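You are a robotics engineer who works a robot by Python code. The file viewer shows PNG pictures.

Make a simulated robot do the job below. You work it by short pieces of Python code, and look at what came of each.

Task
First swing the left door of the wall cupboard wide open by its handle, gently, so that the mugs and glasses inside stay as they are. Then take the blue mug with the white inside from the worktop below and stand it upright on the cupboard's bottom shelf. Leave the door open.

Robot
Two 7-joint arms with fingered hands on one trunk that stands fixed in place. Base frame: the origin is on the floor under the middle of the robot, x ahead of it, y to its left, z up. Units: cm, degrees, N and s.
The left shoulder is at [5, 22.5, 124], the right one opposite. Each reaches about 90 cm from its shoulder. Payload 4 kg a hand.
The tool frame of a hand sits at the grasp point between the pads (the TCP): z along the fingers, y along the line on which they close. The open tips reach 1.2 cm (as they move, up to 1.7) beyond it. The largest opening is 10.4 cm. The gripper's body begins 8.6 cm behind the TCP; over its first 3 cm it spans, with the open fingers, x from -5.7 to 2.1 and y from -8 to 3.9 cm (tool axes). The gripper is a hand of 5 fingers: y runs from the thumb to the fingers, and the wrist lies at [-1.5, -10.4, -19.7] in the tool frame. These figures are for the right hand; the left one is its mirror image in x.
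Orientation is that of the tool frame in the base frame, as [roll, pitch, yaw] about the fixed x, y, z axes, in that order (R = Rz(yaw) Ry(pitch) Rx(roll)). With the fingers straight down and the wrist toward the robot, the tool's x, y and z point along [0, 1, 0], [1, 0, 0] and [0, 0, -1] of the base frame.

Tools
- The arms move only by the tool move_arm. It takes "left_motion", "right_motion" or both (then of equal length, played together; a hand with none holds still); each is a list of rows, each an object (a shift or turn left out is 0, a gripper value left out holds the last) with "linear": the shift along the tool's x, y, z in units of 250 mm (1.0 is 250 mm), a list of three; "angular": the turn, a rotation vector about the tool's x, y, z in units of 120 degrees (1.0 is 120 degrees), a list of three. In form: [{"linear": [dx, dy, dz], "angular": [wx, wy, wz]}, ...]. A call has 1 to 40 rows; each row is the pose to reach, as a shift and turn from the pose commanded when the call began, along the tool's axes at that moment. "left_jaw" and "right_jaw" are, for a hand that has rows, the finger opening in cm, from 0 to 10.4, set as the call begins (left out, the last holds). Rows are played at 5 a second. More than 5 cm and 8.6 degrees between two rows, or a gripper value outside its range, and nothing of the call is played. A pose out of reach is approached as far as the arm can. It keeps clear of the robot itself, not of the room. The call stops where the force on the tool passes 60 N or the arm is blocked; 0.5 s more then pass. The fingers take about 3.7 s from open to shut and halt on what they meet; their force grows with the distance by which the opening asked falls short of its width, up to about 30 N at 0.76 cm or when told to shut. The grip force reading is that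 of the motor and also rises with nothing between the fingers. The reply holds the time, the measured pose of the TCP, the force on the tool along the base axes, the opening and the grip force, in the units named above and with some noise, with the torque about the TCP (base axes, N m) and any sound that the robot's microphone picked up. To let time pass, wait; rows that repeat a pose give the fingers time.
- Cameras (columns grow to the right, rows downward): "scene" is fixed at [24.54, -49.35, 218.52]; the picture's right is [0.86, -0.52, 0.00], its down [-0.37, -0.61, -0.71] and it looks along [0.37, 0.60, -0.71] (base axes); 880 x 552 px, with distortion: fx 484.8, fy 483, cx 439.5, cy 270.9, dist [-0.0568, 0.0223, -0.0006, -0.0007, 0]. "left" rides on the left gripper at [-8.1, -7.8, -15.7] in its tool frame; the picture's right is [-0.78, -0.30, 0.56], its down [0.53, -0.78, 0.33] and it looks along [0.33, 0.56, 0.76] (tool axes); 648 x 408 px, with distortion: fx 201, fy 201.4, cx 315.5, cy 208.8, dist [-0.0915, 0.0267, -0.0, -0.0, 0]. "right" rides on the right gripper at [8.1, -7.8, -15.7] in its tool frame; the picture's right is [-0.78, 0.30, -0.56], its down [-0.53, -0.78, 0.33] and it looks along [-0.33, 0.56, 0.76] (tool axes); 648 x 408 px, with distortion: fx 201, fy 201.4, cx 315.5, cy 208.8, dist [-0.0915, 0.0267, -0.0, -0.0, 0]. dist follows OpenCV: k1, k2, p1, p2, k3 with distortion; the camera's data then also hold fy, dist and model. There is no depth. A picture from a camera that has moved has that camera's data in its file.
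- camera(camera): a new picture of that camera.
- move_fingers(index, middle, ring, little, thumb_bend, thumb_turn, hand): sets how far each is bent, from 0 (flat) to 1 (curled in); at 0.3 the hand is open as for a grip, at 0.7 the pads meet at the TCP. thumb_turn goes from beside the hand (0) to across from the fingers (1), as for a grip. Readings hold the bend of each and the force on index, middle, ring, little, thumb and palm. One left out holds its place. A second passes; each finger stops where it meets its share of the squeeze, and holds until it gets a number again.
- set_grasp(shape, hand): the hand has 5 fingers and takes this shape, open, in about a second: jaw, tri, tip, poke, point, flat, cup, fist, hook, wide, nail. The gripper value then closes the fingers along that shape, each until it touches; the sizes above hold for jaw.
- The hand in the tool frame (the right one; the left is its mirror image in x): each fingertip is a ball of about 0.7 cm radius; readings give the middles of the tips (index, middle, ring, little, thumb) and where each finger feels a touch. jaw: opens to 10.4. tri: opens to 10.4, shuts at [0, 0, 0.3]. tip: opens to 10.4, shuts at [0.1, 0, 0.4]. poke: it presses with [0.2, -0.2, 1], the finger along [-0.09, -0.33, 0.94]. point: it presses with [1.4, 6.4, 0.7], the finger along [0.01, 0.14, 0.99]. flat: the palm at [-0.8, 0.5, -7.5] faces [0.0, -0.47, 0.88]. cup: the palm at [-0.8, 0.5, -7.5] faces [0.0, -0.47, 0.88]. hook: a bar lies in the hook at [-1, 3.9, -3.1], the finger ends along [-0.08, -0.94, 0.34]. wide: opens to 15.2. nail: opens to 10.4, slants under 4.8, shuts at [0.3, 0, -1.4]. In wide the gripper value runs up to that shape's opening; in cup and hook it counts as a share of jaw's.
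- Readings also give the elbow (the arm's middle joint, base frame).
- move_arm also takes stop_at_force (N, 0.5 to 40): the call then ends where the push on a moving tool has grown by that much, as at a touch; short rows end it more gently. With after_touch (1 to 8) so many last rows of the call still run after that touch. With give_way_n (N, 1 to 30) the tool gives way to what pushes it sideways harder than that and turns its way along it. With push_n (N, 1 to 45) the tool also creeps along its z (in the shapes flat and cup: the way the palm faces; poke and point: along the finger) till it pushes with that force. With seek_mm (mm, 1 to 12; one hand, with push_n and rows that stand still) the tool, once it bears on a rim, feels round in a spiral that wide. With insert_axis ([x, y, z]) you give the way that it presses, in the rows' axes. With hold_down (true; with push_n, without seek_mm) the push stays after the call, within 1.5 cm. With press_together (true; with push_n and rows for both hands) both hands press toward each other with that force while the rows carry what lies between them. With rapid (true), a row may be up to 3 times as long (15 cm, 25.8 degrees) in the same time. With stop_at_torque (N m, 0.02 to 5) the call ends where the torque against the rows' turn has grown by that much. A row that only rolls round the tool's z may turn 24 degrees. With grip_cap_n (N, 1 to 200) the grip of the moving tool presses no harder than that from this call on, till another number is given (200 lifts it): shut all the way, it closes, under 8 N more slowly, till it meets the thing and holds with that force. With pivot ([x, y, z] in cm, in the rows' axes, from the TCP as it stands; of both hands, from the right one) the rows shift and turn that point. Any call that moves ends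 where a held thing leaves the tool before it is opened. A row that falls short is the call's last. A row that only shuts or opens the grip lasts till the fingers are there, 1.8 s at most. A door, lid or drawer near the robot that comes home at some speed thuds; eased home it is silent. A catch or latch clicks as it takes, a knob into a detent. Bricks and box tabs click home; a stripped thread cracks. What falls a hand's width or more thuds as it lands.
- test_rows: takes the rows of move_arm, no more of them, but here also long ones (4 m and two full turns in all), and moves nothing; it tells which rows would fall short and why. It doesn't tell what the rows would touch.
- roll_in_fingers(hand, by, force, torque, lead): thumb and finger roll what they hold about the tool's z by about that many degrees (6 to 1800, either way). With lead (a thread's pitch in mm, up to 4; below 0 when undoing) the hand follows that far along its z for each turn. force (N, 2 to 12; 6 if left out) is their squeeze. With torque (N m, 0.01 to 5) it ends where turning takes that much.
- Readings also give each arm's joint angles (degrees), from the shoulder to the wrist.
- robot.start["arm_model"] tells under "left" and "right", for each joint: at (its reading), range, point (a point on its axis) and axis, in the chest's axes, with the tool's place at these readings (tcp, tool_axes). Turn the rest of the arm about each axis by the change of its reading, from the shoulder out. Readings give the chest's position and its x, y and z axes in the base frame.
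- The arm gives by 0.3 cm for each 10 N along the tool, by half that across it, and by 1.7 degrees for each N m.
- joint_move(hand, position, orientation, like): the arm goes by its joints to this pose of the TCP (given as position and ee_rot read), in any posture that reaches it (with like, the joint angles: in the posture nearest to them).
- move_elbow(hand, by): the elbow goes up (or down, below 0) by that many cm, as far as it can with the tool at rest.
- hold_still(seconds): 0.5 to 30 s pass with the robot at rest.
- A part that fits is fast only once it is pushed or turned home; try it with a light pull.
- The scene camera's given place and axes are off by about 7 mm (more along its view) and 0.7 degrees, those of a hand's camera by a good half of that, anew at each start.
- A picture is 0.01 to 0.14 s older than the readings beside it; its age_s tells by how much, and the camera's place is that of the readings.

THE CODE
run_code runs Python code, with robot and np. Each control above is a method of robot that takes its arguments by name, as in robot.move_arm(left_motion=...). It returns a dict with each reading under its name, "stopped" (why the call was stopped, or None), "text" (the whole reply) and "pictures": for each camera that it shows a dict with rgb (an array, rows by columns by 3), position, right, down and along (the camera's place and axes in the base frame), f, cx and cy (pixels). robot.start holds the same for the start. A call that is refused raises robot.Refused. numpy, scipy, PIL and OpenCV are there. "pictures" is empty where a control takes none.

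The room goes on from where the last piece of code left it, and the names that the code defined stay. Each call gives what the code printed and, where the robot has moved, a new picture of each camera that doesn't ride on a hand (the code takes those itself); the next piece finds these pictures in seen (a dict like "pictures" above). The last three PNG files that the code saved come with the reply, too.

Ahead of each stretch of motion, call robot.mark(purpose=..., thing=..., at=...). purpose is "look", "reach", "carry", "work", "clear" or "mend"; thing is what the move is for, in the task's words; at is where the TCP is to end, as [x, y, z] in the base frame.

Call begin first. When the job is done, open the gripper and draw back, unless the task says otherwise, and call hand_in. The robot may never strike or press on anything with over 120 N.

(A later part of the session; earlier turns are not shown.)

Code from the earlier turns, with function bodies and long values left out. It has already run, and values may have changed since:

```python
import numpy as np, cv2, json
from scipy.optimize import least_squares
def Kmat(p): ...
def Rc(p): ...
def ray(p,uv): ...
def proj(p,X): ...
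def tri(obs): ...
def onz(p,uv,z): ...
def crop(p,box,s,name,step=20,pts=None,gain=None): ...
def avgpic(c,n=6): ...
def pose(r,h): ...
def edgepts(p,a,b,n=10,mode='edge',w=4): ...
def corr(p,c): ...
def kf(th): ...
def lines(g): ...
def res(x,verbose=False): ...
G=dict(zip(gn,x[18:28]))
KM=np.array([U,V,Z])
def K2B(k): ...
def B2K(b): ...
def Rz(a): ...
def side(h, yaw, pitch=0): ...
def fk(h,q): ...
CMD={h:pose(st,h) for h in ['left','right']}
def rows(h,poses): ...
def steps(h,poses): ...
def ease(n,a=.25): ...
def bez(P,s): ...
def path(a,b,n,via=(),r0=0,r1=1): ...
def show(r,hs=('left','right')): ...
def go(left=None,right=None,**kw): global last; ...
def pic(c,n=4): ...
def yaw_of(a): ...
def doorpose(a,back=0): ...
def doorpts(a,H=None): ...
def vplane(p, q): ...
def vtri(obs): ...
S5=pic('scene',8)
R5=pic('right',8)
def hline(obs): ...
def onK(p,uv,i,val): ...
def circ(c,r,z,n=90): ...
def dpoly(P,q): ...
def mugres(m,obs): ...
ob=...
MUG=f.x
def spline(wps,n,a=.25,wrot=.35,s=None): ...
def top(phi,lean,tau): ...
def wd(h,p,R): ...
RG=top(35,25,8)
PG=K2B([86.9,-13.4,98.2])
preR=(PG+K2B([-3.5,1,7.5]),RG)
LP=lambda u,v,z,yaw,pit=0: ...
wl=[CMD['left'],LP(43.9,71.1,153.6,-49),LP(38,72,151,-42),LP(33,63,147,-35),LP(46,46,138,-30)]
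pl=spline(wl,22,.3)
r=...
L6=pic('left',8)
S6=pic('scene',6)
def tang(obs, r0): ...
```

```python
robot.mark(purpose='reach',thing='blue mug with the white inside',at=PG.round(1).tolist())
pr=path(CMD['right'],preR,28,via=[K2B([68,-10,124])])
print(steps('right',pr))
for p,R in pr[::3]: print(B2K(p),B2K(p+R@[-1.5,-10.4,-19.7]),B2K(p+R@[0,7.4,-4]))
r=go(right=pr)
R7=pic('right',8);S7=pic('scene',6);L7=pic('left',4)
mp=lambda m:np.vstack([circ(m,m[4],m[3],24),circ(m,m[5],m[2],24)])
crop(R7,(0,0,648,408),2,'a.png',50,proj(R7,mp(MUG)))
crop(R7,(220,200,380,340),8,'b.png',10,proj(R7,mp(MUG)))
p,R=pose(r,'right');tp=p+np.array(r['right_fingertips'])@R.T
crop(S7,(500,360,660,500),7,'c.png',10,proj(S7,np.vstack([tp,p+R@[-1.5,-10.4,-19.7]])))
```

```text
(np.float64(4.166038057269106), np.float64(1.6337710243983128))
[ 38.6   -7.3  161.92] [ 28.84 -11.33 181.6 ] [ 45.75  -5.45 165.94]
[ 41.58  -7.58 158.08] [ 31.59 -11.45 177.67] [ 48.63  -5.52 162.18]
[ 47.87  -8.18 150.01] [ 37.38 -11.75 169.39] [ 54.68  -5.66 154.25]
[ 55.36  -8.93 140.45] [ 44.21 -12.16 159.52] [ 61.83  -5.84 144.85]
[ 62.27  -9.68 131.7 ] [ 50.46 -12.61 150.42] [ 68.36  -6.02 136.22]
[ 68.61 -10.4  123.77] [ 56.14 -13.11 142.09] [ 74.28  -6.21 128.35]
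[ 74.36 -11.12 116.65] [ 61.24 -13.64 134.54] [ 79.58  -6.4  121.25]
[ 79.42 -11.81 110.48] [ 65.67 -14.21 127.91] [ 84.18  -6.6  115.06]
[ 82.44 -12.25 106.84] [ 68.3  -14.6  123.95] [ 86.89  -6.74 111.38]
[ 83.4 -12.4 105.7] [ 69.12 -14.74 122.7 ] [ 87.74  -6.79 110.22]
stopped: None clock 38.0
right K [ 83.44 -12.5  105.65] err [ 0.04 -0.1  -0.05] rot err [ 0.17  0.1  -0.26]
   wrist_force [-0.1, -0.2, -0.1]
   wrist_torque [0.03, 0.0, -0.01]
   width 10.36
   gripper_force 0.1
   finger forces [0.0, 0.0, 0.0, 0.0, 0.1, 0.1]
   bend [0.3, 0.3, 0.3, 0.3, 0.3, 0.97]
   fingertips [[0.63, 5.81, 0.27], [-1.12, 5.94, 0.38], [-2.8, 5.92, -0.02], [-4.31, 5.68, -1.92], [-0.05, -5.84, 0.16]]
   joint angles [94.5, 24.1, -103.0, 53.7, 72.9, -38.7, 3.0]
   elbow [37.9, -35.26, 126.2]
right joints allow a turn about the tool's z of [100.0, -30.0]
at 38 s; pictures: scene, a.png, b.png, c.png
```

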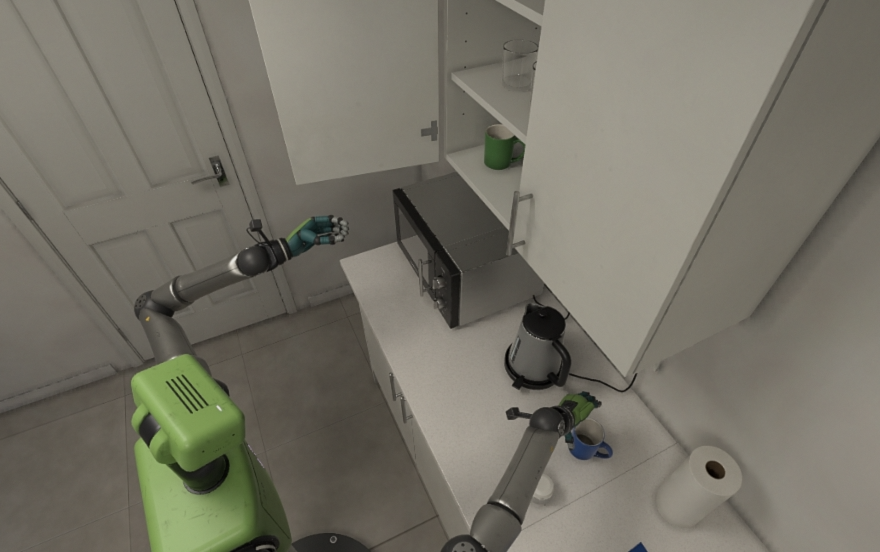

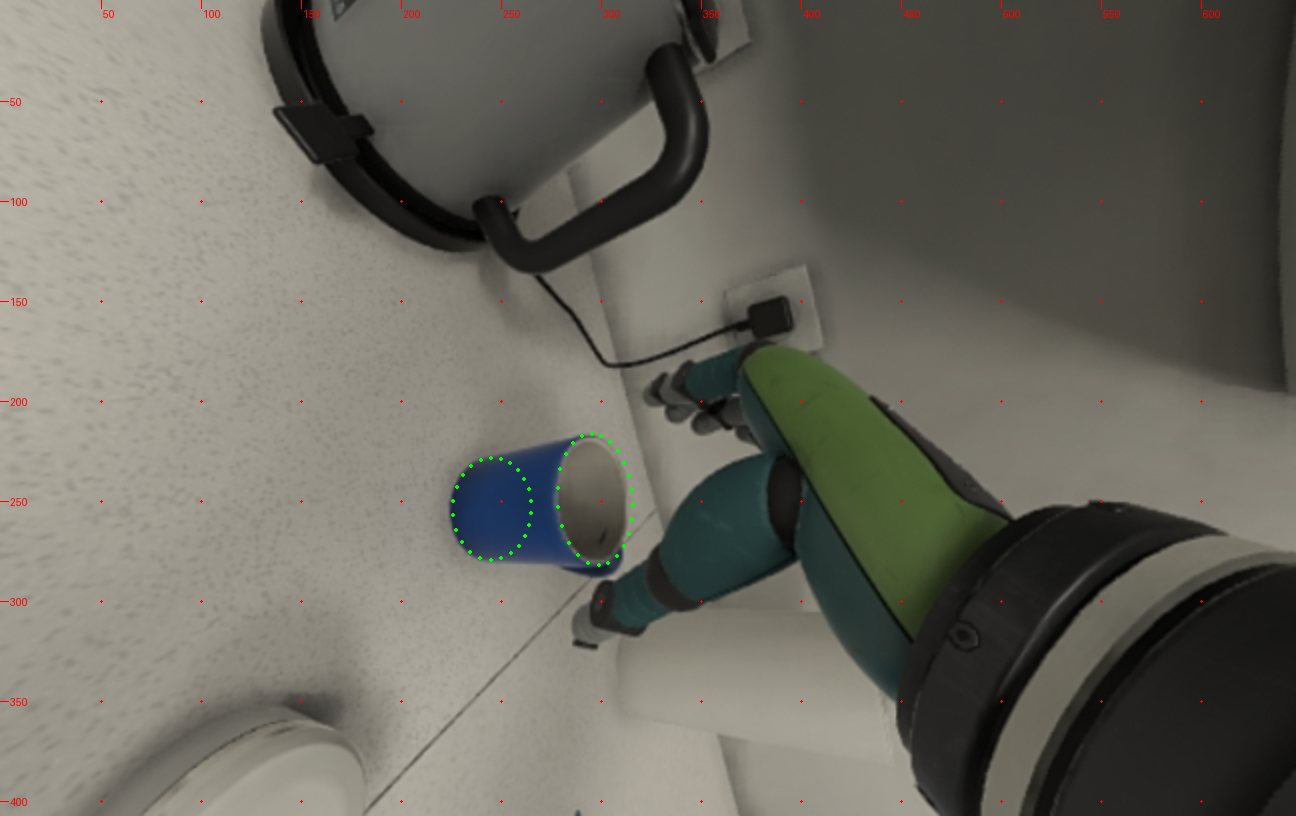

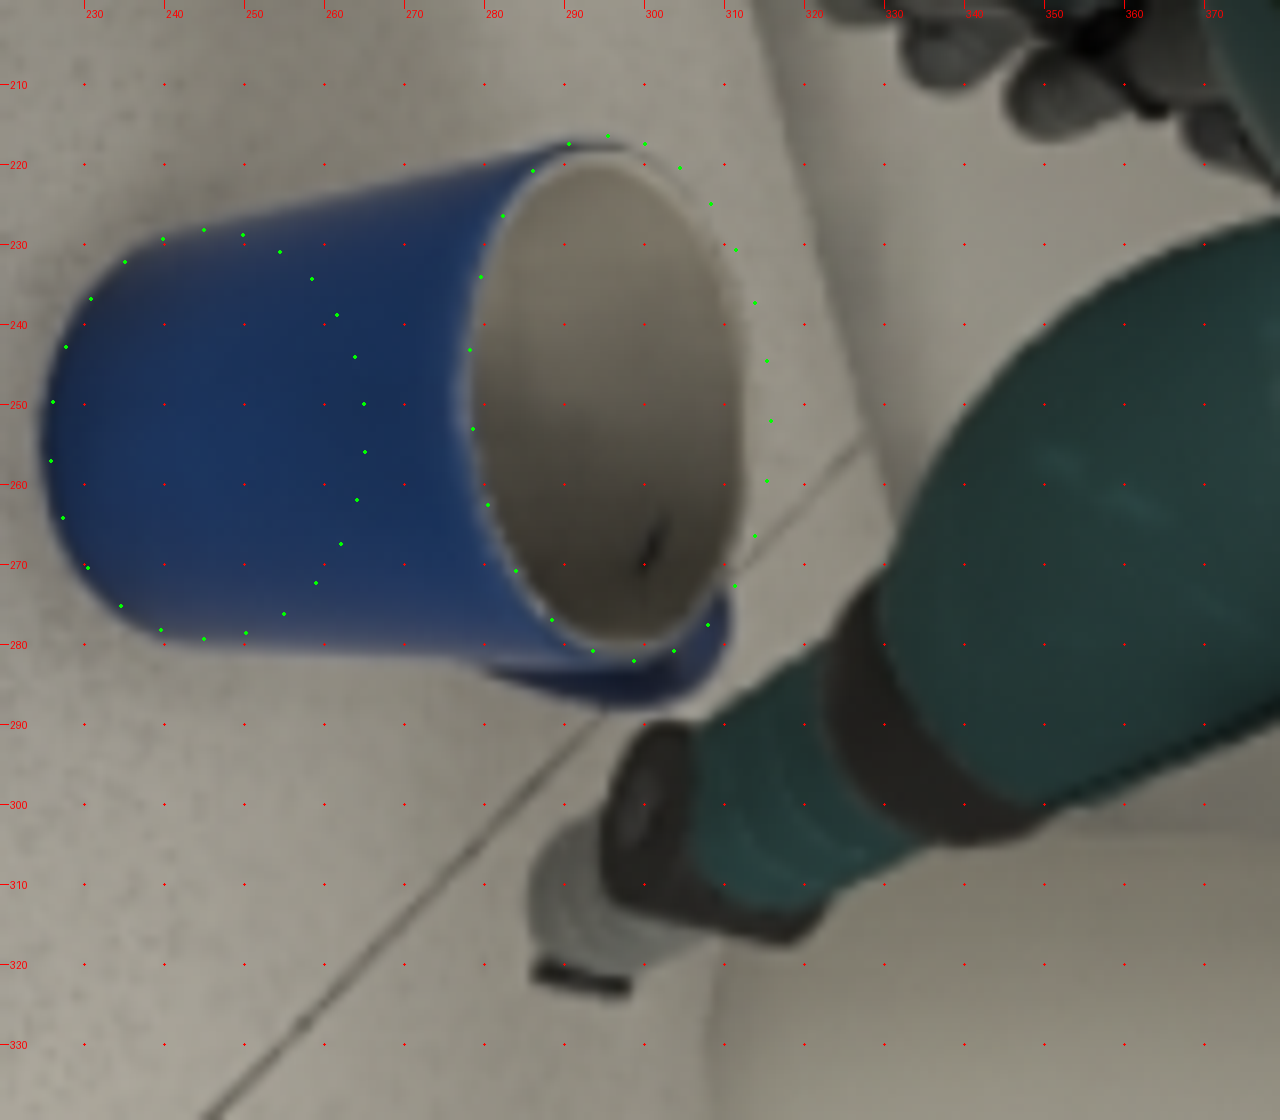

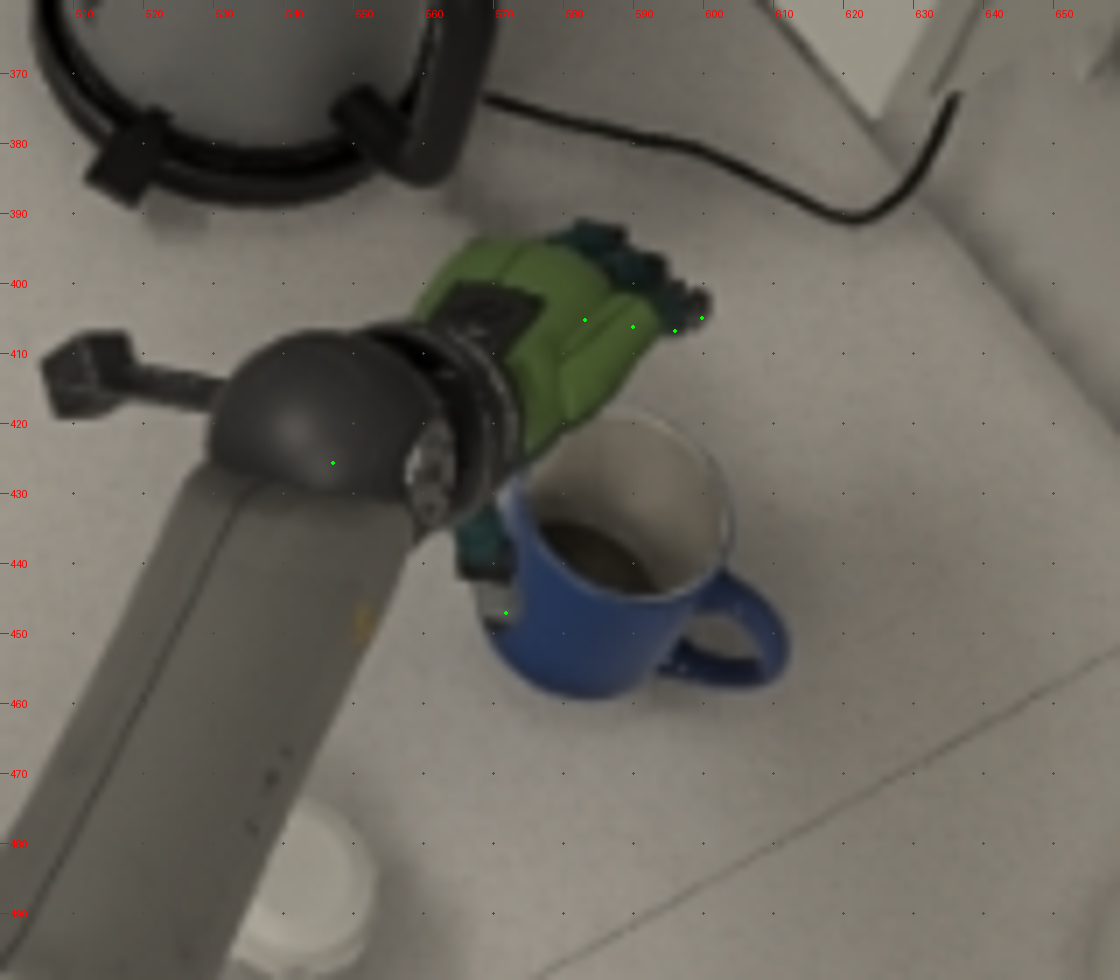

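```python
ob7=ob+[(R7,[(276,250),(279,231),(286,220),(294,217),(303,221.3),(310.5,233),(313.8,252),(311.5,269),(305,279.5),(297,282.3),(288,278),(279.5,265)],[(224.5,255),(228,240.5),(236,231),(262,223),(280,219),(228,268),(238,278.3),(260,281),(272,281.8)])]
f=least_squares(lambda m:mugres(m,ob7),MUG);print(f.x,f.fun);MUG=f.x
k=B2K(tri([(S5,(608.5,448.5)),(R7,(308,280))])[0]);d=k[:2]-MUG[:2];print(k,np.linalg.norm(d),np.degrees(np.arctan2(d[1],d[0])))
q=edgepts(R7,(188,400),(285,297),mode='dark');print('seam z',[round(onK(R7,uv,1,G['vs'])[2],2) for uv in q])
ft=np.array([[.6,4.6,.35],[-1.1,4.6,.42],[-2.75,4,0],[-4.3,5.7,-1.9],[0,-4.6,.25]])
for c in (0,.3):
    PGk=np.array([MUG[0],MUG[1],MUG[3]-2.9])+Rz(35)@[0,c,0]
    t=(ft@RG.T)@KM.T+PGk;print(c,np.c_[(t-[MUG[0],MUG[1],MUG[3]])@Rz(35),np.linalg.norm(t[:,:2]-MUG[:2],axis=1)])
PG=K2B(PGk);print(wd('right',PG,RG))
pd=path(CMD['right'],(PG,RG),9,via=[PG+[0,0,6.5],PG+[0,0,4]])
for p,R in pd:
    t=(np.array(last['right_fingertips'])@R.T+p)@KM.T;print(np.linalg.norm(t[:,:2]-MUG[:2],axis=1),t[:,2]-MUG[3])
print(robot.test_rows(right_motion=rows('right',pd))['text'])
```

```text
[ 87.03 -13.6   91.78 100.77   3.91   3.71] [ 0.01  0.2   0.52  0.27 -0.06 -0.05  0.1  -0.49 -0.5  -0.4   0.2   0.12  0.17  0.16  0.32  0.3   0.35 -0.09 -0.39 -0.23 -0.35 -0.43  0.43  0.96  0.52  0.07
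  0.64  0.56  0.29  0.37  0.52  0.5  -0.15 -0.24 -0.3  -0.45 -0.38 -0.59 -0.08  0.34  0.14 -0.24  0.03 -0.56 -0.03  0.16 -0.6  -0.52 -0.14  0.01 -0.38 -0.68]
[ 89.58 -19.18  99.13] 6.1321246333937784 -65.50604394621718
seam z [np.float64(91.18), np.float64(91.17), np.float64(91.18), np.float64(91.17), np.float64(91.17), np.float64(91.17), np.float64(91.2), np.float64(91.18), np.float64(91.19), np.float64(91.15)]
0 [[ 4.6   0.67 -2.89  4.65]
 [ 4.61 -0.9  -2.23  4.7 ]
 [ 3.96 -2.26 -1.23  4.56]
 [ 5.38 -2.77  1.34  6.05]
 [-4.52 -0.38 -3.7   4.54]]
0.3 [[ 4.6   0.97 -2.89  4.7 ]
 [ 4.61 -0.6  -2.23  4.65]
 [ 3.96 -1.96 -1.23  4.42]
 [ 5.38 -2.47  1.34  5.92]
 [-4.52 -0.08 -3.7   4.52]]
66.51515433315777
[5.18 4.34 3.84 3.29 8.18] [5.02 5.68 6.74 9.05 3.93]
[5.19 4.62 4.36 3.91 7.45] [4.57 5.23 6.29 8.61 3.49]
[5.38 5.1  5.07 4.72 6.68] [3.76 4.42 5.49 7.8  2.68]
[5.6  5.5  5.59 5.3  6.2 ] [2.79 3.45 4.51 6.83 1.71]
[5.77 5.77 5.92 5.65 5.94] [1.65 2.3  3.37 5.68 0.56]
[5.86 5.9  6.09 5.83 5.81] [ 0.33  0.98  2.05  4.36 -0.76]
[5.89 5.95 6.15 5.89 5.77] [-1.18 -0.52  0.55  2.86 -2.26]
[5.89 5.96 6.15 5.9  5.76] [-2.29 -1.63 -0.56  1.75 -3.37]
[5.89 5.96 6.15 5.9  5.76] [-2.68 -2.02 -0.95  1.36 -3.76]
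every row is in reach
right fingertips at the last pose, as now bent (base frame): [[89.9, -17.7, 98.0], [90.8, -19.0, 98.6], [91.4, -20.2, 99.7], [91.3, -20.9, 102.0], [80.4, -24.5, 96.9]]
at 38 s; pictures: scene
```

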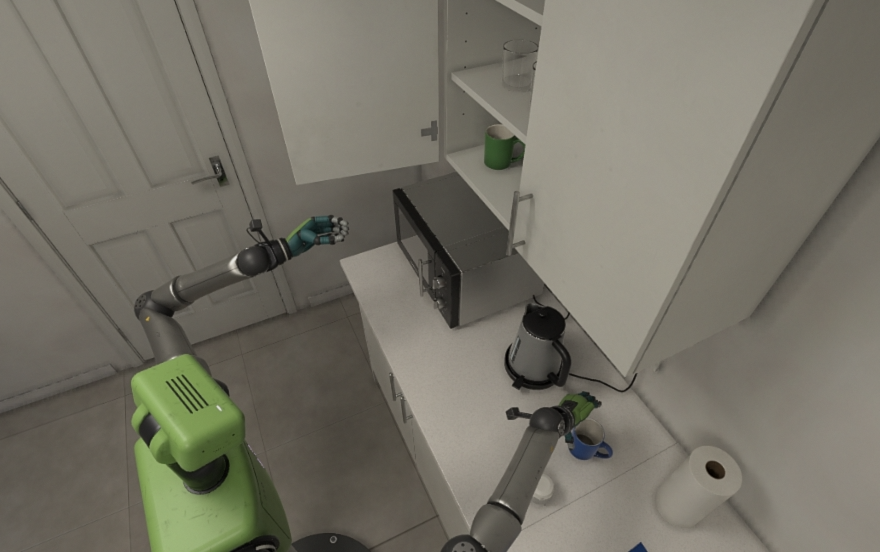

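```python
r=go(right=pd)
if not r['stopped'] and max(r['right_finger forces'])<1:
    r=go(right=[CMD['right']],right_jaw=6.6,grip_cap_n=18)
R8=pic('right',4);S8=pic('scene',4);L8=pic('left',2)
crop(R8,(180,150,440,350),5,'b.png',20,proj(R8,mp(MUG)))
crop(S8,(500,360,660,500),7,'c.png',10,proj(S8,mp(MUG)))
```

```text
stopped: None clock 40.2
right K [ 86.85 -13.42  97.72] err [-0.02 -0.06 -0.15] rot err [ 0.31  0.07 -0.42]
   wrist_force [-0.2, -0.1, 0.0]
   wrist_torque [0.0, 0.01, -0.04]
   width 10.36
   gripper_force 0.0
   finger forces [0.0, 0.0, 0.0, 0.0, 0.1, 0.1]
   bend [0.3, 0.3, 0.3, 0.3, 0.3, 0.97]
   fingertips [[0.63, 5.81, 0.27], [-1.12, 5.94, 0.38], [-2.8, 5.92, -0.02], [-4.31, 5.68, -1.92], [-0.05, -5.84, 0.16]]
   joint angles [84.0, 15.3, -97.3, 32.3, 79.5, -31.6, -13.8]
   elbow [39.43, -29.73, 120.32]
right joints allow a turn about the tool's z of [0.0, 0.0]
stopped: None clock 41.5
right K [ 86.76 -13.52  97.7 ] err [-0.12 -0.15 -0.17] rot err [ 0.04  0.34 -0.39]
   wrist_force [-0.7, 0.3, 0.1]
   wrist_torque [-0.07, 0.09, -0.01]
   width 7.35
   gripper_force 18.4
   finger forces [8.0, 5.2, 2.6, 0.1, 16.0, 0.1]
   bend [0.43, 0.41, 0.43, 0.47, 0.42, 0.99]
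   fingertips [[0.52, 4.18, 0.4], [-1.09, 4.43, 0.41], [-2.81, 4.35, 0.02], [-4.22, 3.9, -1.13], [0.16, -4.37, 0.27]]
   joint angles [84.1, 15.4, -97.4, 32.5, 79.4, -31.9, -13.7]
   elbow [38.88, -30.03, 120.23]
left_mean force [0.05, 0.05, -0.02]
right_mean force [-0.51, -0.38, -0.16]
right_touch [[0.46, 3.81, 0.36], [-1.08, 4.01, 0.44], [-2.73, 3.83, -0.11], None, [-0.05, -3.86, 0.46]]
right joints allow a turn about the tool's z of [0.0, 0.0]
at 41 s; pictures: scene, b.png, c.png
```

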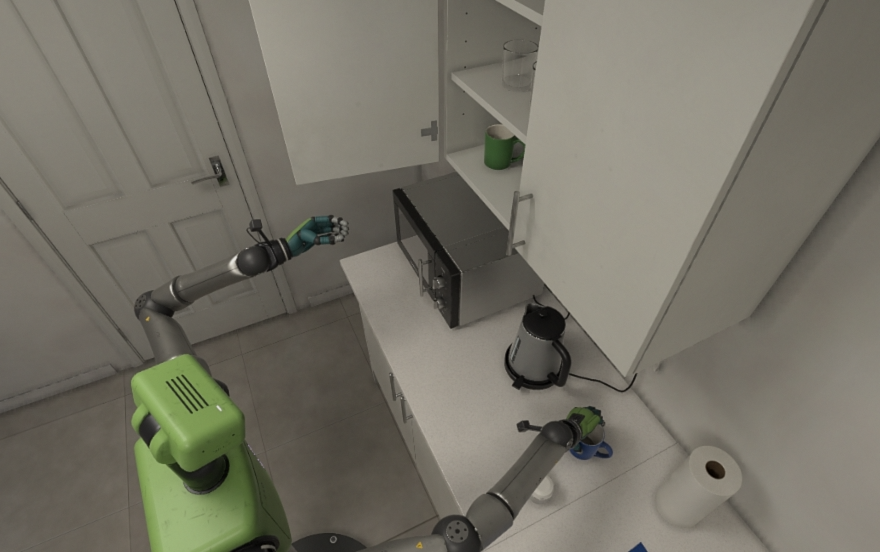

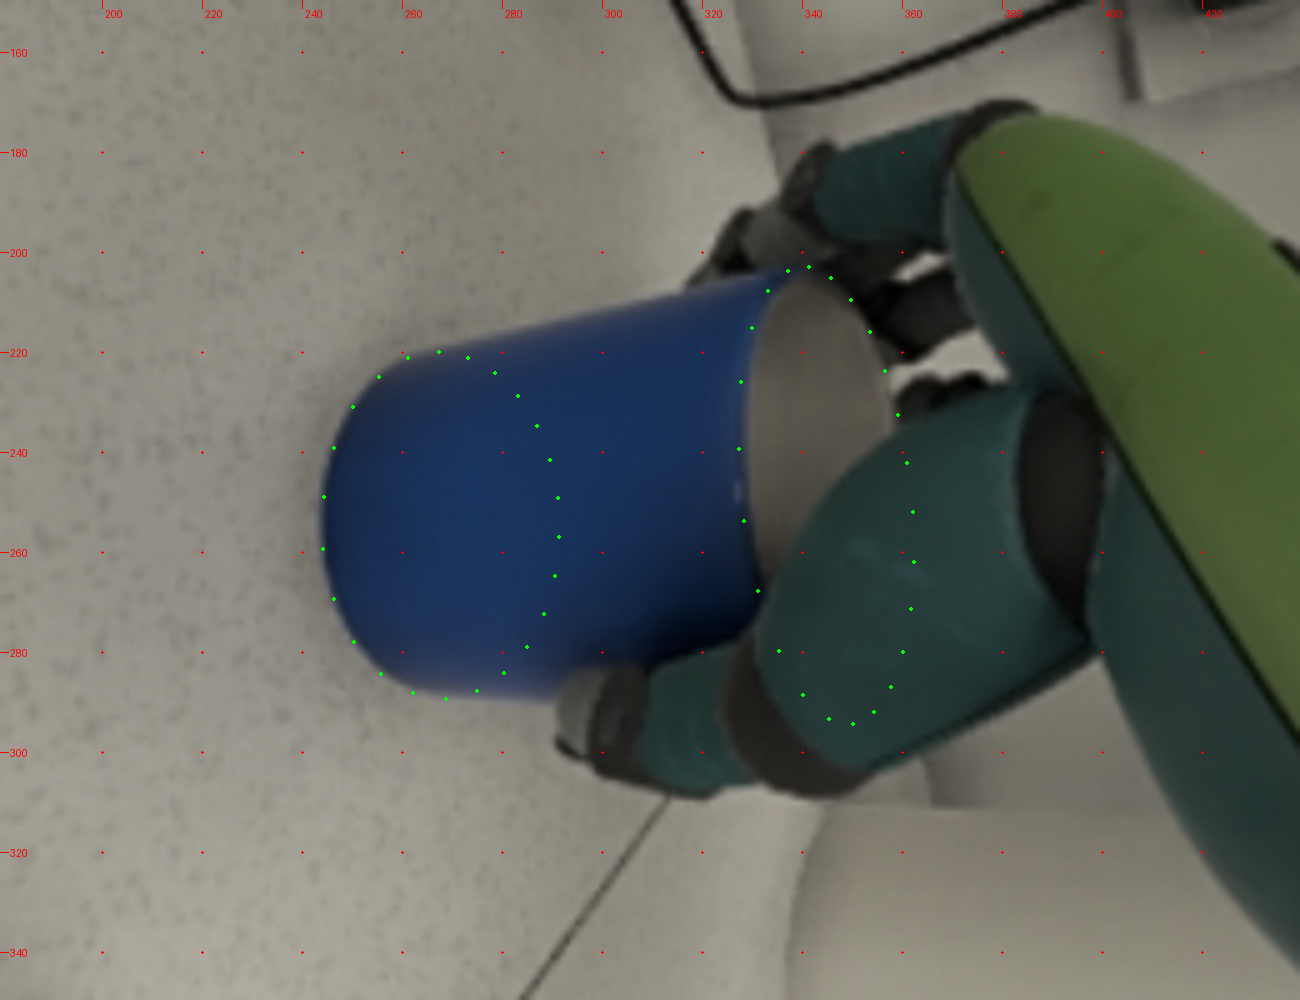

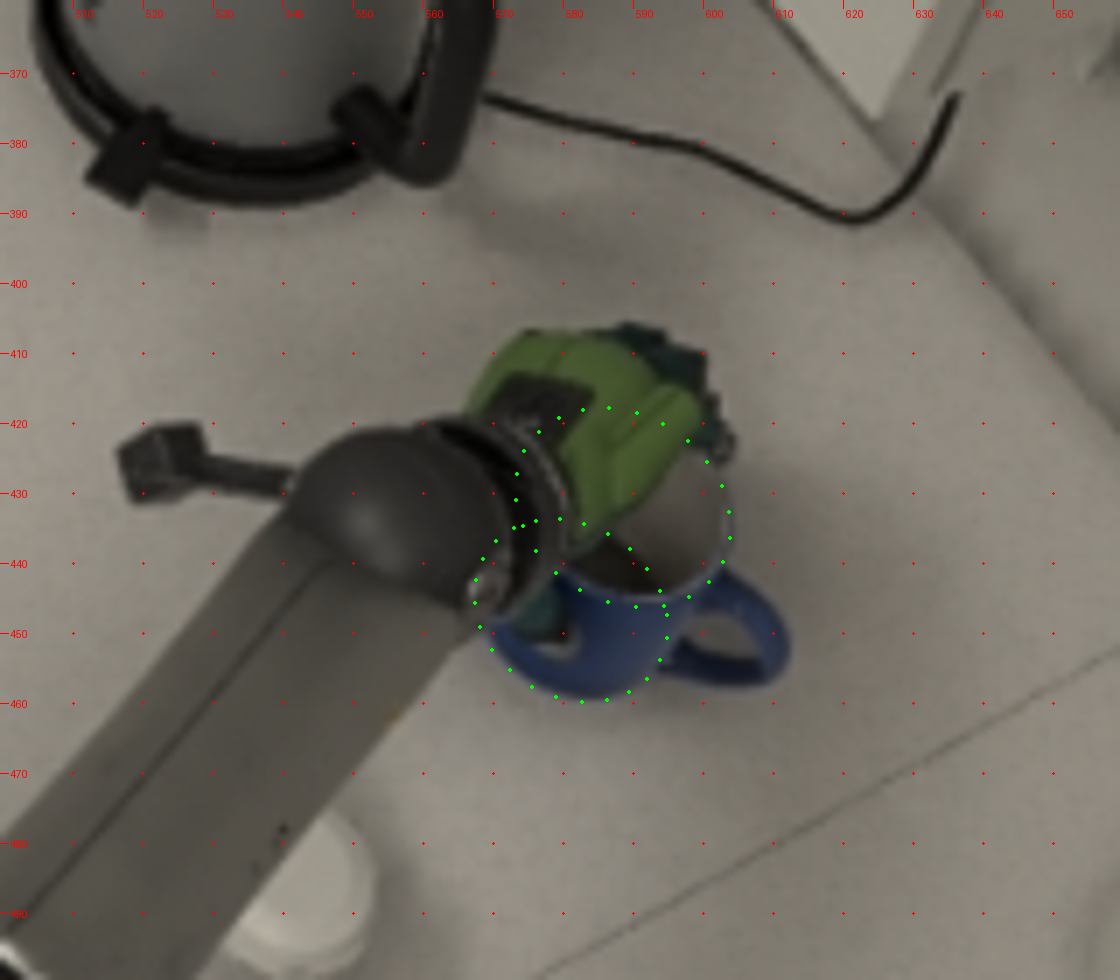

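```python
TK=np.array([65,3.0]);zg=PG[2]
PTr=K2B([TK[0],TK[1],zg])
robot.mark(purpose='carry',thing='blue mug with the white inside',at=PTr.round(1).tolist())
pg8,Rg8=pose(last,'right');mug_in_R=(mp(MUG)-pg8)@Rg8
pc=path(CMD['right'],(PTr+[0,0,1.2],RG),18,via=[PG+K2B([-1,1,10]),PTr+[0,0,10]])
print(steps('right',pc))
t=robot.test_rows(right_motion=rows('right',pc))['text'];print(t)
if t.startswith('every'): r=go(right=pc)
R9=pic('right',4);S9=pic('scene',4)
p,R=pose(last,'right');m=p+mug_in_R@R.T
crop(R9,(180,150,440,350),5,'b.png',20,proj(R9,m))
```

```text
(np.float64(2.9433849879411187), np.float64(9.250419333313939e-15))
every row is in reach
right fingertips at the last pose, as now bent (base frame): [[68.3, -0.3, 98.9], [69.3, -1.5, 99.7], [69.8, -2.8, 100.7], [69.6, -3.9, 102.2], [61.4, -5.3, 98.1]]
stopped: None clock 45.5
right K [64.92  2.85 99.05] err [-0.1  -0.14 -0.02] rot err [ 0.22  0.23 -0.3 ]
   wrist_force [-0.1, -0.2, -3.3]
   wrist_torque [0.0, 0.01, -0.01]
   width 7.14
   gripper_force 17.8
   finger forces [7.6, 5.2, 2.4, 0.0, 14.6, 0.0]
   bend [0.43, 0.41, 0.43, 0.46, 0.44, 0.99]
   fingertips [[0.52, 4.18, 0.4], [-1.08, 4.41, 0.43], [-2.81, 4.35, 0.02], [-4.14, 4.01, -0.99], [0.16, -4.37, 0.27]]
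   joint angles [93.4, 21.0, -107.8, 93.0, 39.4, -59.8, 53.8]
   elbow [38.23, -33.37, 125.2]
right_touch [[0.57, 3.71, 0.38], [-1.01, 3.99, 0.27], [-2.65, 3.73, -0.14], None, [0.01, -3.89, 0.32]]
right joints allow a turn about the tool's z of [150.0, -130.0]
at 46 s; pictures: scene, b.png
```

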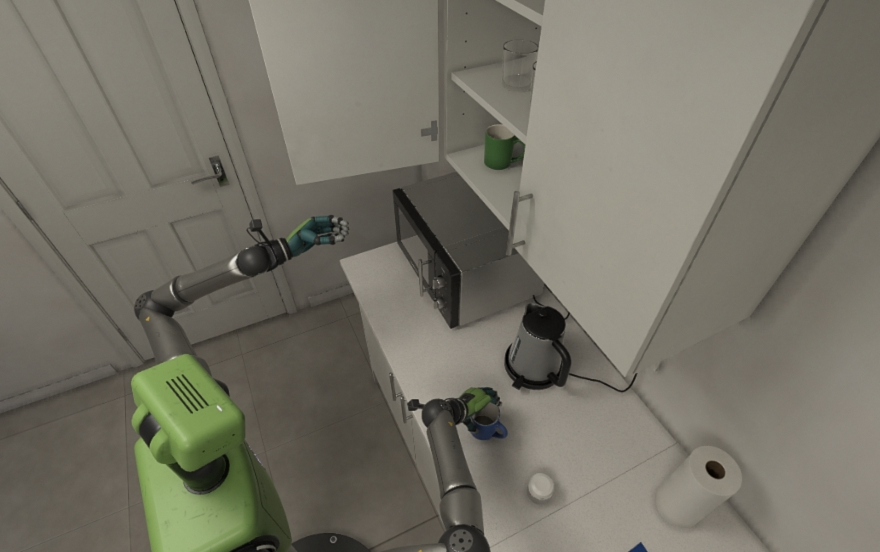

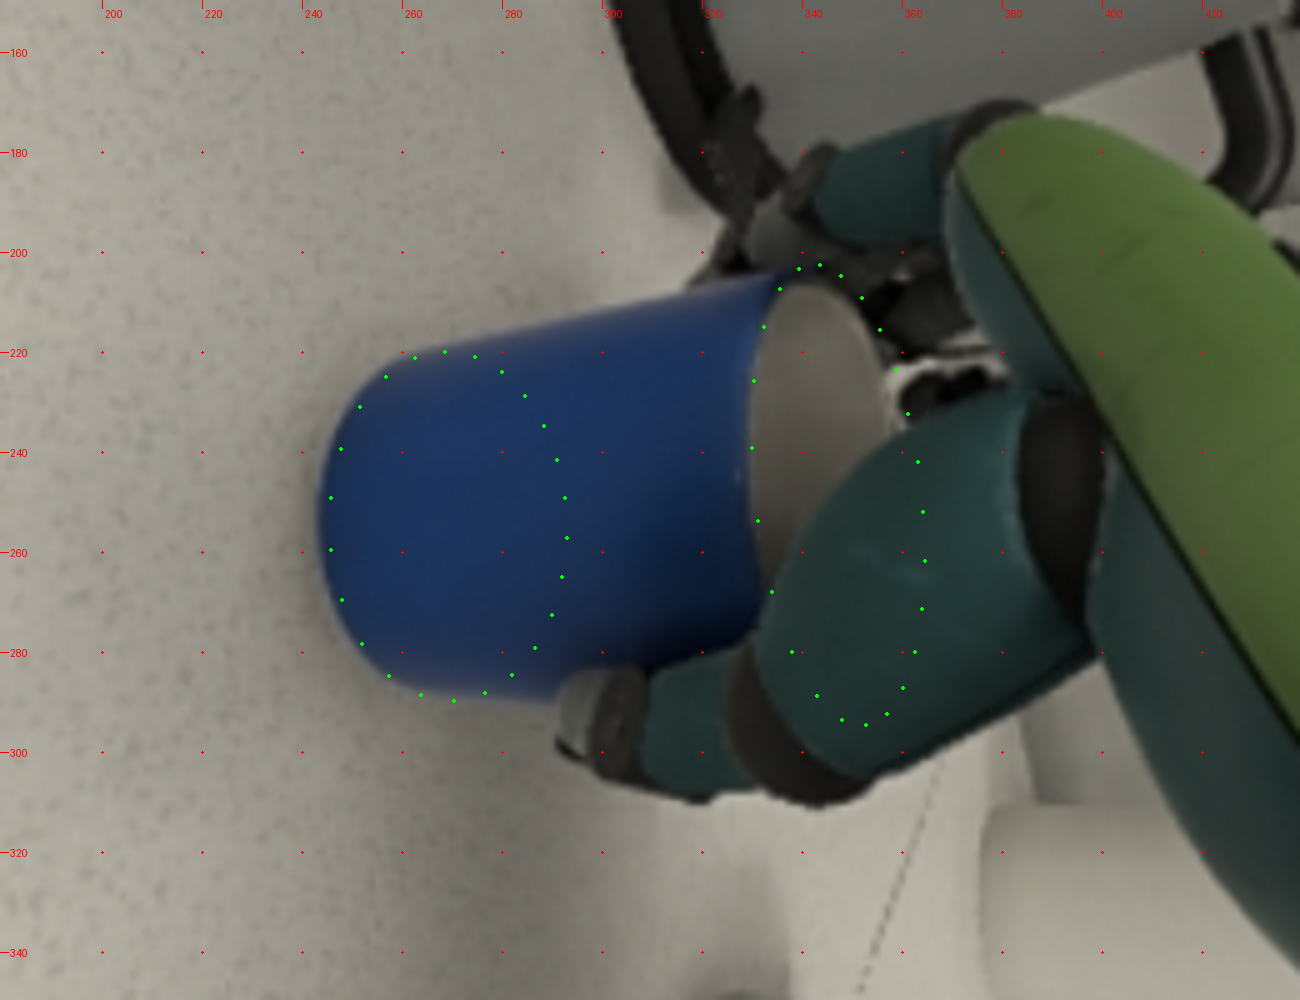

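```python
r=go(right=[(PTr+[0,0,z],RG) for z in (.85,.5,.25,0.05,-.12,-.28,-.42)],stop_at_force=3.5)
if r['right_wrist_force'][2]>-1:
    RREST=K2B([58,-27,114])
    robot.mark(purpose='clear',thing='blue mug with the white inside',at=RREST.round(1).tolist())
    r=go(right=[CMD['right']],right_jaw=10.4)
R10=pic('right',4);S10=pic('scene',4)
M2=MUG.copy();M2[:2]=MUG[:2]+B2K(pose(last,'right')[0]-pg8)[:2];print(M2)
crop(R10,(180,150,440,350),5,'b.png',20,proj(R10,mp(M2)))
```

```text
stopped: stopped in row 7 (right hand): the force on the tool changed by as much as was asked; the commanded pose now lies on the row's line, as far along as the tool got clock 47.5
right K [64.97  2.95 97.88] err [0. 0. 0.] rot err [0. 0. 0.]
   wrist_force [-0.1, 0.2, -1.3]
   wrist_torque [-0.01, 0.06, -0.01]
   width 7.14
   gripper_force 17.8
   finger forces [7.7, 5.1, 2.4, 0.0, 15.3, 0.0]
   bend [0.43, 0.41, 0.43, 0.46, 0.44, 0.99]
   fingertips [[0.52, 4.18, 0.4], [-1.08, 4.41, 0.43], [-2.81, 4.35, 0.02], [-4.21, 4.02, -1.21], [-0.01, -4.31, 0.29]]
   joint angles [92.1, 20.7, -108.0, 92.3, 38.1, -59.5, 54.3]
   elbow [38.23, -32.82, 124.75]
right_touch [[0.42, 3.63, 0.36], [-1.07, 4.01, 0.29], [-2.7, 3.8, -0.16], None, [0.05, -3.93, 0.39]]
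right joints allow a turn about the tool's z of [140.0, -130.0]
stopped in row 7 (right hand) the force on the tool changed by as much as was asked; the commanded pose now lies on the row's line, as far along as the tool got
[ 65.24   2.86  91.78 100.77   3.91   3.71]
at 47 s; pictures: scene, b.png
```

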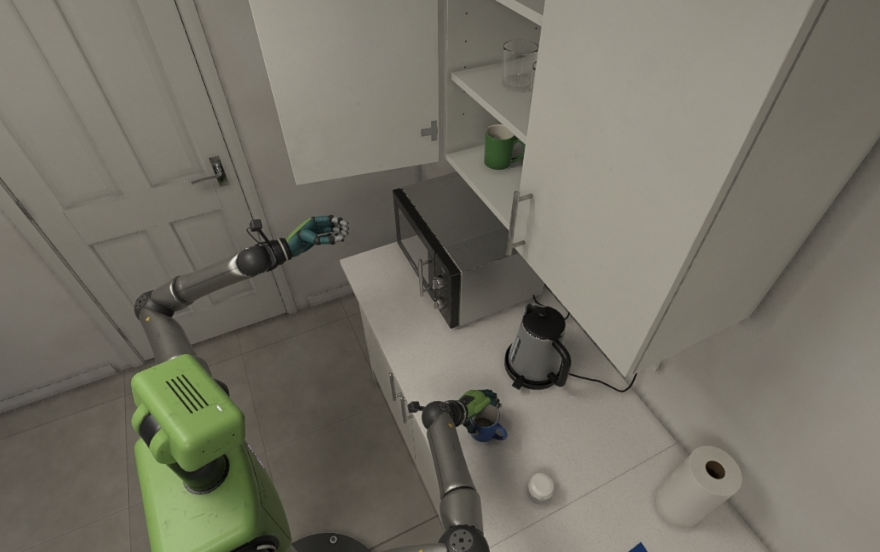

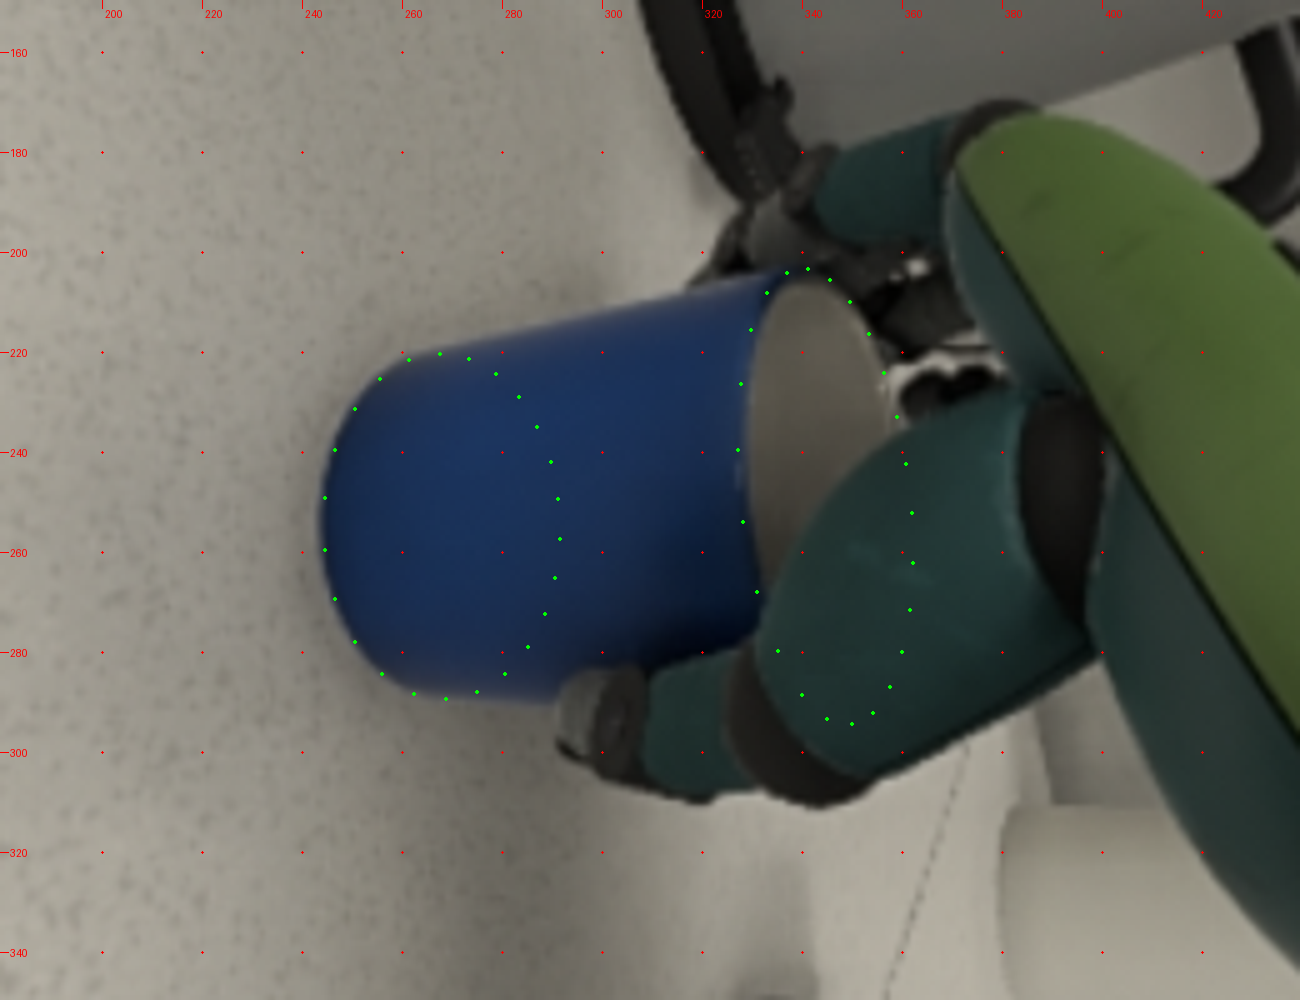

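```python
RREST=K2B([58,-27,114])
robot.mark(purpose='clear',thing='blue mug with the white inside',at=RREST.round(1).tolist())
r=go(right=[CMD['right']],right_jaw=10.4)
YT=-23;zl=98.5;dT=Rz(YT)@[1,0,0]
gk=np.array([M2[0],M2[1],zl])-dT*0.0
pk=gk-dT*8+[0,0,1.5]
wl=[CMD['left'],LP(54,35,127,-29),LP(56.5,23,113,-26),LP(56.8,11,102.5,YT),LP(*pk,YT)]
pl=spline(wl,26,.3)
p0=CMD['right'][0]
pr=path(CMD['right'],(RREST,RG),20,via=[p0+[0,0,8],p0+[0,0,14],p0+K2B([-2,-6,16])]);pr+=[pr[-1]]*6
print(steps('left',pl),steps('right',pr))
def body(h,p,R):
    s=1 if h=='right' else -1
    return p+np.array([[0,6,0],[0,-6,0],[-4*s,6,-2],[0,0,-9],[-1.5*s,-10.4,-19.7],[8.1*s,-7.8,-15.7]])@R.T
print([round(np.min(np.linalg.norm(body('left',*a)[:,None]-body('right',*b)[None],axis=2))) for a,b in zip(pl,pr)])
for p,R in pr[:9]:
    t=(np.array(last['right_fingertips'])@R.T+p)@KM.T;print(np.linalg.norm(t[:,:2]-M2[:2],axis=1),t[:,2]-M2[3])
t=robot.test_rows(left_motion=rows('left',pl),right_motion=rows('right',pr))['text'];print(t)
R11=pic('right',3);crop(R11,(180,150,440,350),4,'b.png',20,proj(R11,mp(M2)))
```

```text
stopped: None clock 50.0
right K [64.87  2.96 97.78] err [-0.1   0.02 -0.1 ] rot err [ 0.04 -0.08 -0.06]
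   wrist_force [-0.2, -1.2, 0.9]
   wrist_torque [-0.02, 0.0, 0.03]
   width 9.81
   gripper_force 0.0
   finger forces [0.0, 0.0, 0.0, 0.0, 0.1, 0.1]
   bend [0.31, 0.3, 0.3, 0.31, 0.34, 0.97]
   fingertips [[0.6, 5.7, 0.29], [-1.11, 5.91, 0.39], [-2.76, 5.99, 0.01], [-4.25, 5.7, -1.97], [0.13, -6.0, 0.17]]
   joint angles [92.1, 20.9, -108.0, 92.6, 37.9, -59.5, 54.4]
   elbow [38.32, -33.25, 124.48]
left_mean force [-0.11, 0.08, -0.12]
right_mean force [0.17, 0.21, -0.2]
right joints allow a turn about the tool's z of [140.0, -130.0]
(np.float64(3.2241318268604537), np.float64(0.7754636419659142)) (np.float64(4.247560042424348), np.float64(0.029129357886255654))
[45, 44, 42, 40, 37, 34, 31, 29, 26, 25, 24, 24, 25, 27, 30, 32, 34, 34, 34, 33, 32, 31, 30, 29, 29, 29]
[5.6  5.76 6.07 5.76 6.1 ] [-2.48 -1.83 -0.79  1.58 -3.64]
[5.59 5.76 6.07 5.76 6.1 ] [-1.85 -1.2  -0.15  2.21 -3.  ]
[5.59 5.76 6.07 5.76 6.1 ] [-0.82 -0.16  0.88  3.25 -1.97]
[5.57 5.74 6.06 5.75 6.12] [ 0.58  1.23  2.27  4.64 -0.58]
[5.49 5.67 6.01 5.71 6.19] [2.28 2.93 3.97 6.34 1.12]
[5.3  5.52 5.9  5.62 6.37] [4.03 4.69 5.73 8.1  2.87]
[4.97 5.27 5.71 5.48 6.68] [5.65 6.3  7.34 9.71 4.49]
[4.47 4.9  5.47 5.32 7.2 ] [ 7.11  7.76  8.81 11.18  5.95]
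[3.79 4.47 5.23 5.21 7.98] [ 8.42  9.07 10.12 12.49  7.26]
every row is in reach
left fingertips at the last pose, as now bent (base frame): [[59.5, 2.8, 100.5], [59.5, 2.8, 98.8], [59.2, 3.1, 97.2], [58.2, 3.8, 95.6], [57.1, -1.5, 99.9]]
right fingertips at the last pose, as now bent (base frame): [[59.9, -28.6, 114.2], [60.9, -29.9, 114.8], [61.6, -31.0, 115.9], [61.4, -31.8, 118.2], [50.4, -35.4, 113.0]]
at 51 s; pictures: scene, b.png
```

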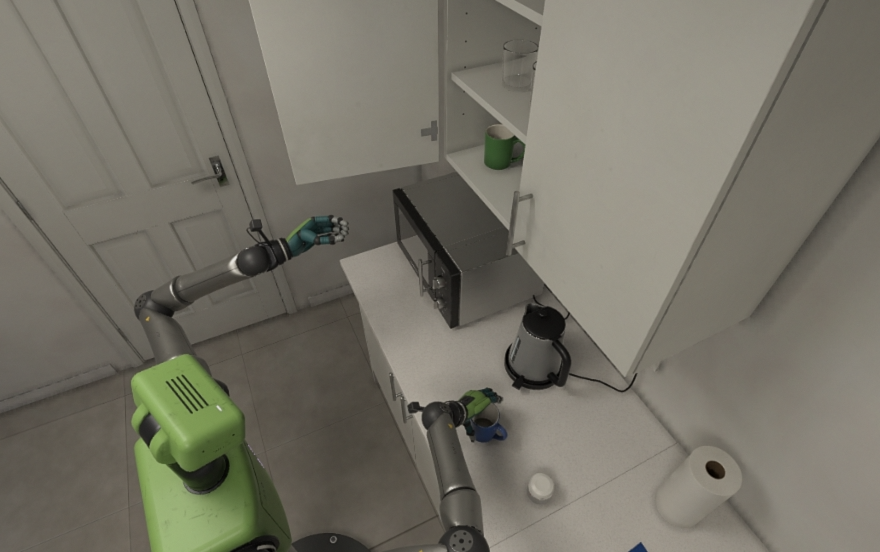

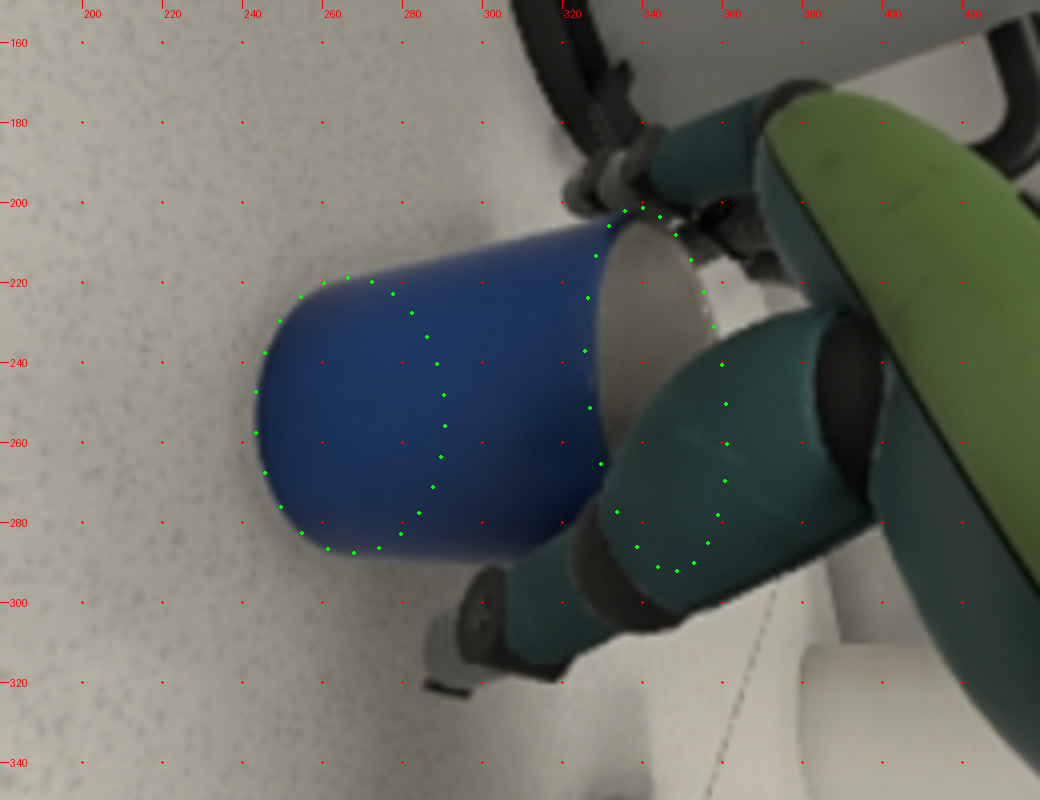

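```python
robot.mark(purpose='reach',thing='blue mug with the white inside',at=K2B(gk).round(1).tolist())
r=go(left=pl,right=pr,left_jaw=10.4)
L12=pic('left',6);S12=pic('scene',6);R12=pic('right',6)
crop(L12,(160,150,440,370),5,'a.png',20,proj(L12,mp(M2)))
crop(S12,(380,370,530,480),8,'b.png',10,proj(S12,mp(M2)))
crop(R12,(0,0,648,408),2,'c.png',50,proj(R12,mp(M2)))
```

```text
stopped: None clock 58.0
left K [57.69  6.09 99.82] err [-0.18  0.12 -0.18] rot err [ 0.19 -0.07 -0.46]
   wrist_force [0.5, 0.8, -0.2]
   wrist_torque [0.0, 0.0, 0.03]
   width 10.3
   gripper_force 0.1
   finger forces [0.0, 0.0, 0.0, 0.0, 0.1, 0.0]
   bend [0.31, 0.3, 0.3, 0.31, 0.3, 0.97]
   fingertips [[-0.57, 5.83, 0.32], [1.07, 5.88, 0.44], [2.68, 6.01, 0.05], [4.3, 5.68, -1.94], [-0.03, -5.98, 0.25]]
   joint angles [18.7, 11.3, -53.0, 103.3, -60.9, -65.9, 163.6]
   elbow [17.04, 27.59, 91.57]
right K [ 58.12 -27.09 113.87] err [ 0.11 -0.1  -0.13] rot err [ 0.01 -0.41  0.21]
   wrist_force [-0.1, -0.1, 0.3]
   wrist_torque [-0.02, 0.01, 0.0]
   width 9.81
   gripper_force 0.1
   finger forces [0.1, 0.1, 0.0, 0.0, 0.0, 0.0]
   bend [0.31, 0.3, 0.3, 0.31, 0.34, 0.97]
   fingertips [[0.6, 5.7, 0.29], [-1.11, 5.91, 0.39], [-2.76, 5.99, 0.01], [-4.25, 5.7, -1.97], [0.13, -6.0, 0.17]]
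   joint angles [113.8, 72.8, -105.0, 119.1, 64.1, -55.6, 15.4]
   elbow [16.57, -55.4, 128.27]
left joints allow a turn about the tool's z of [360.0, -90.0]
right joints allow a turn about the tool's z of [140.0, -190.0]
at 64 s; pictures: scene, a.png, b.png, c.png
```

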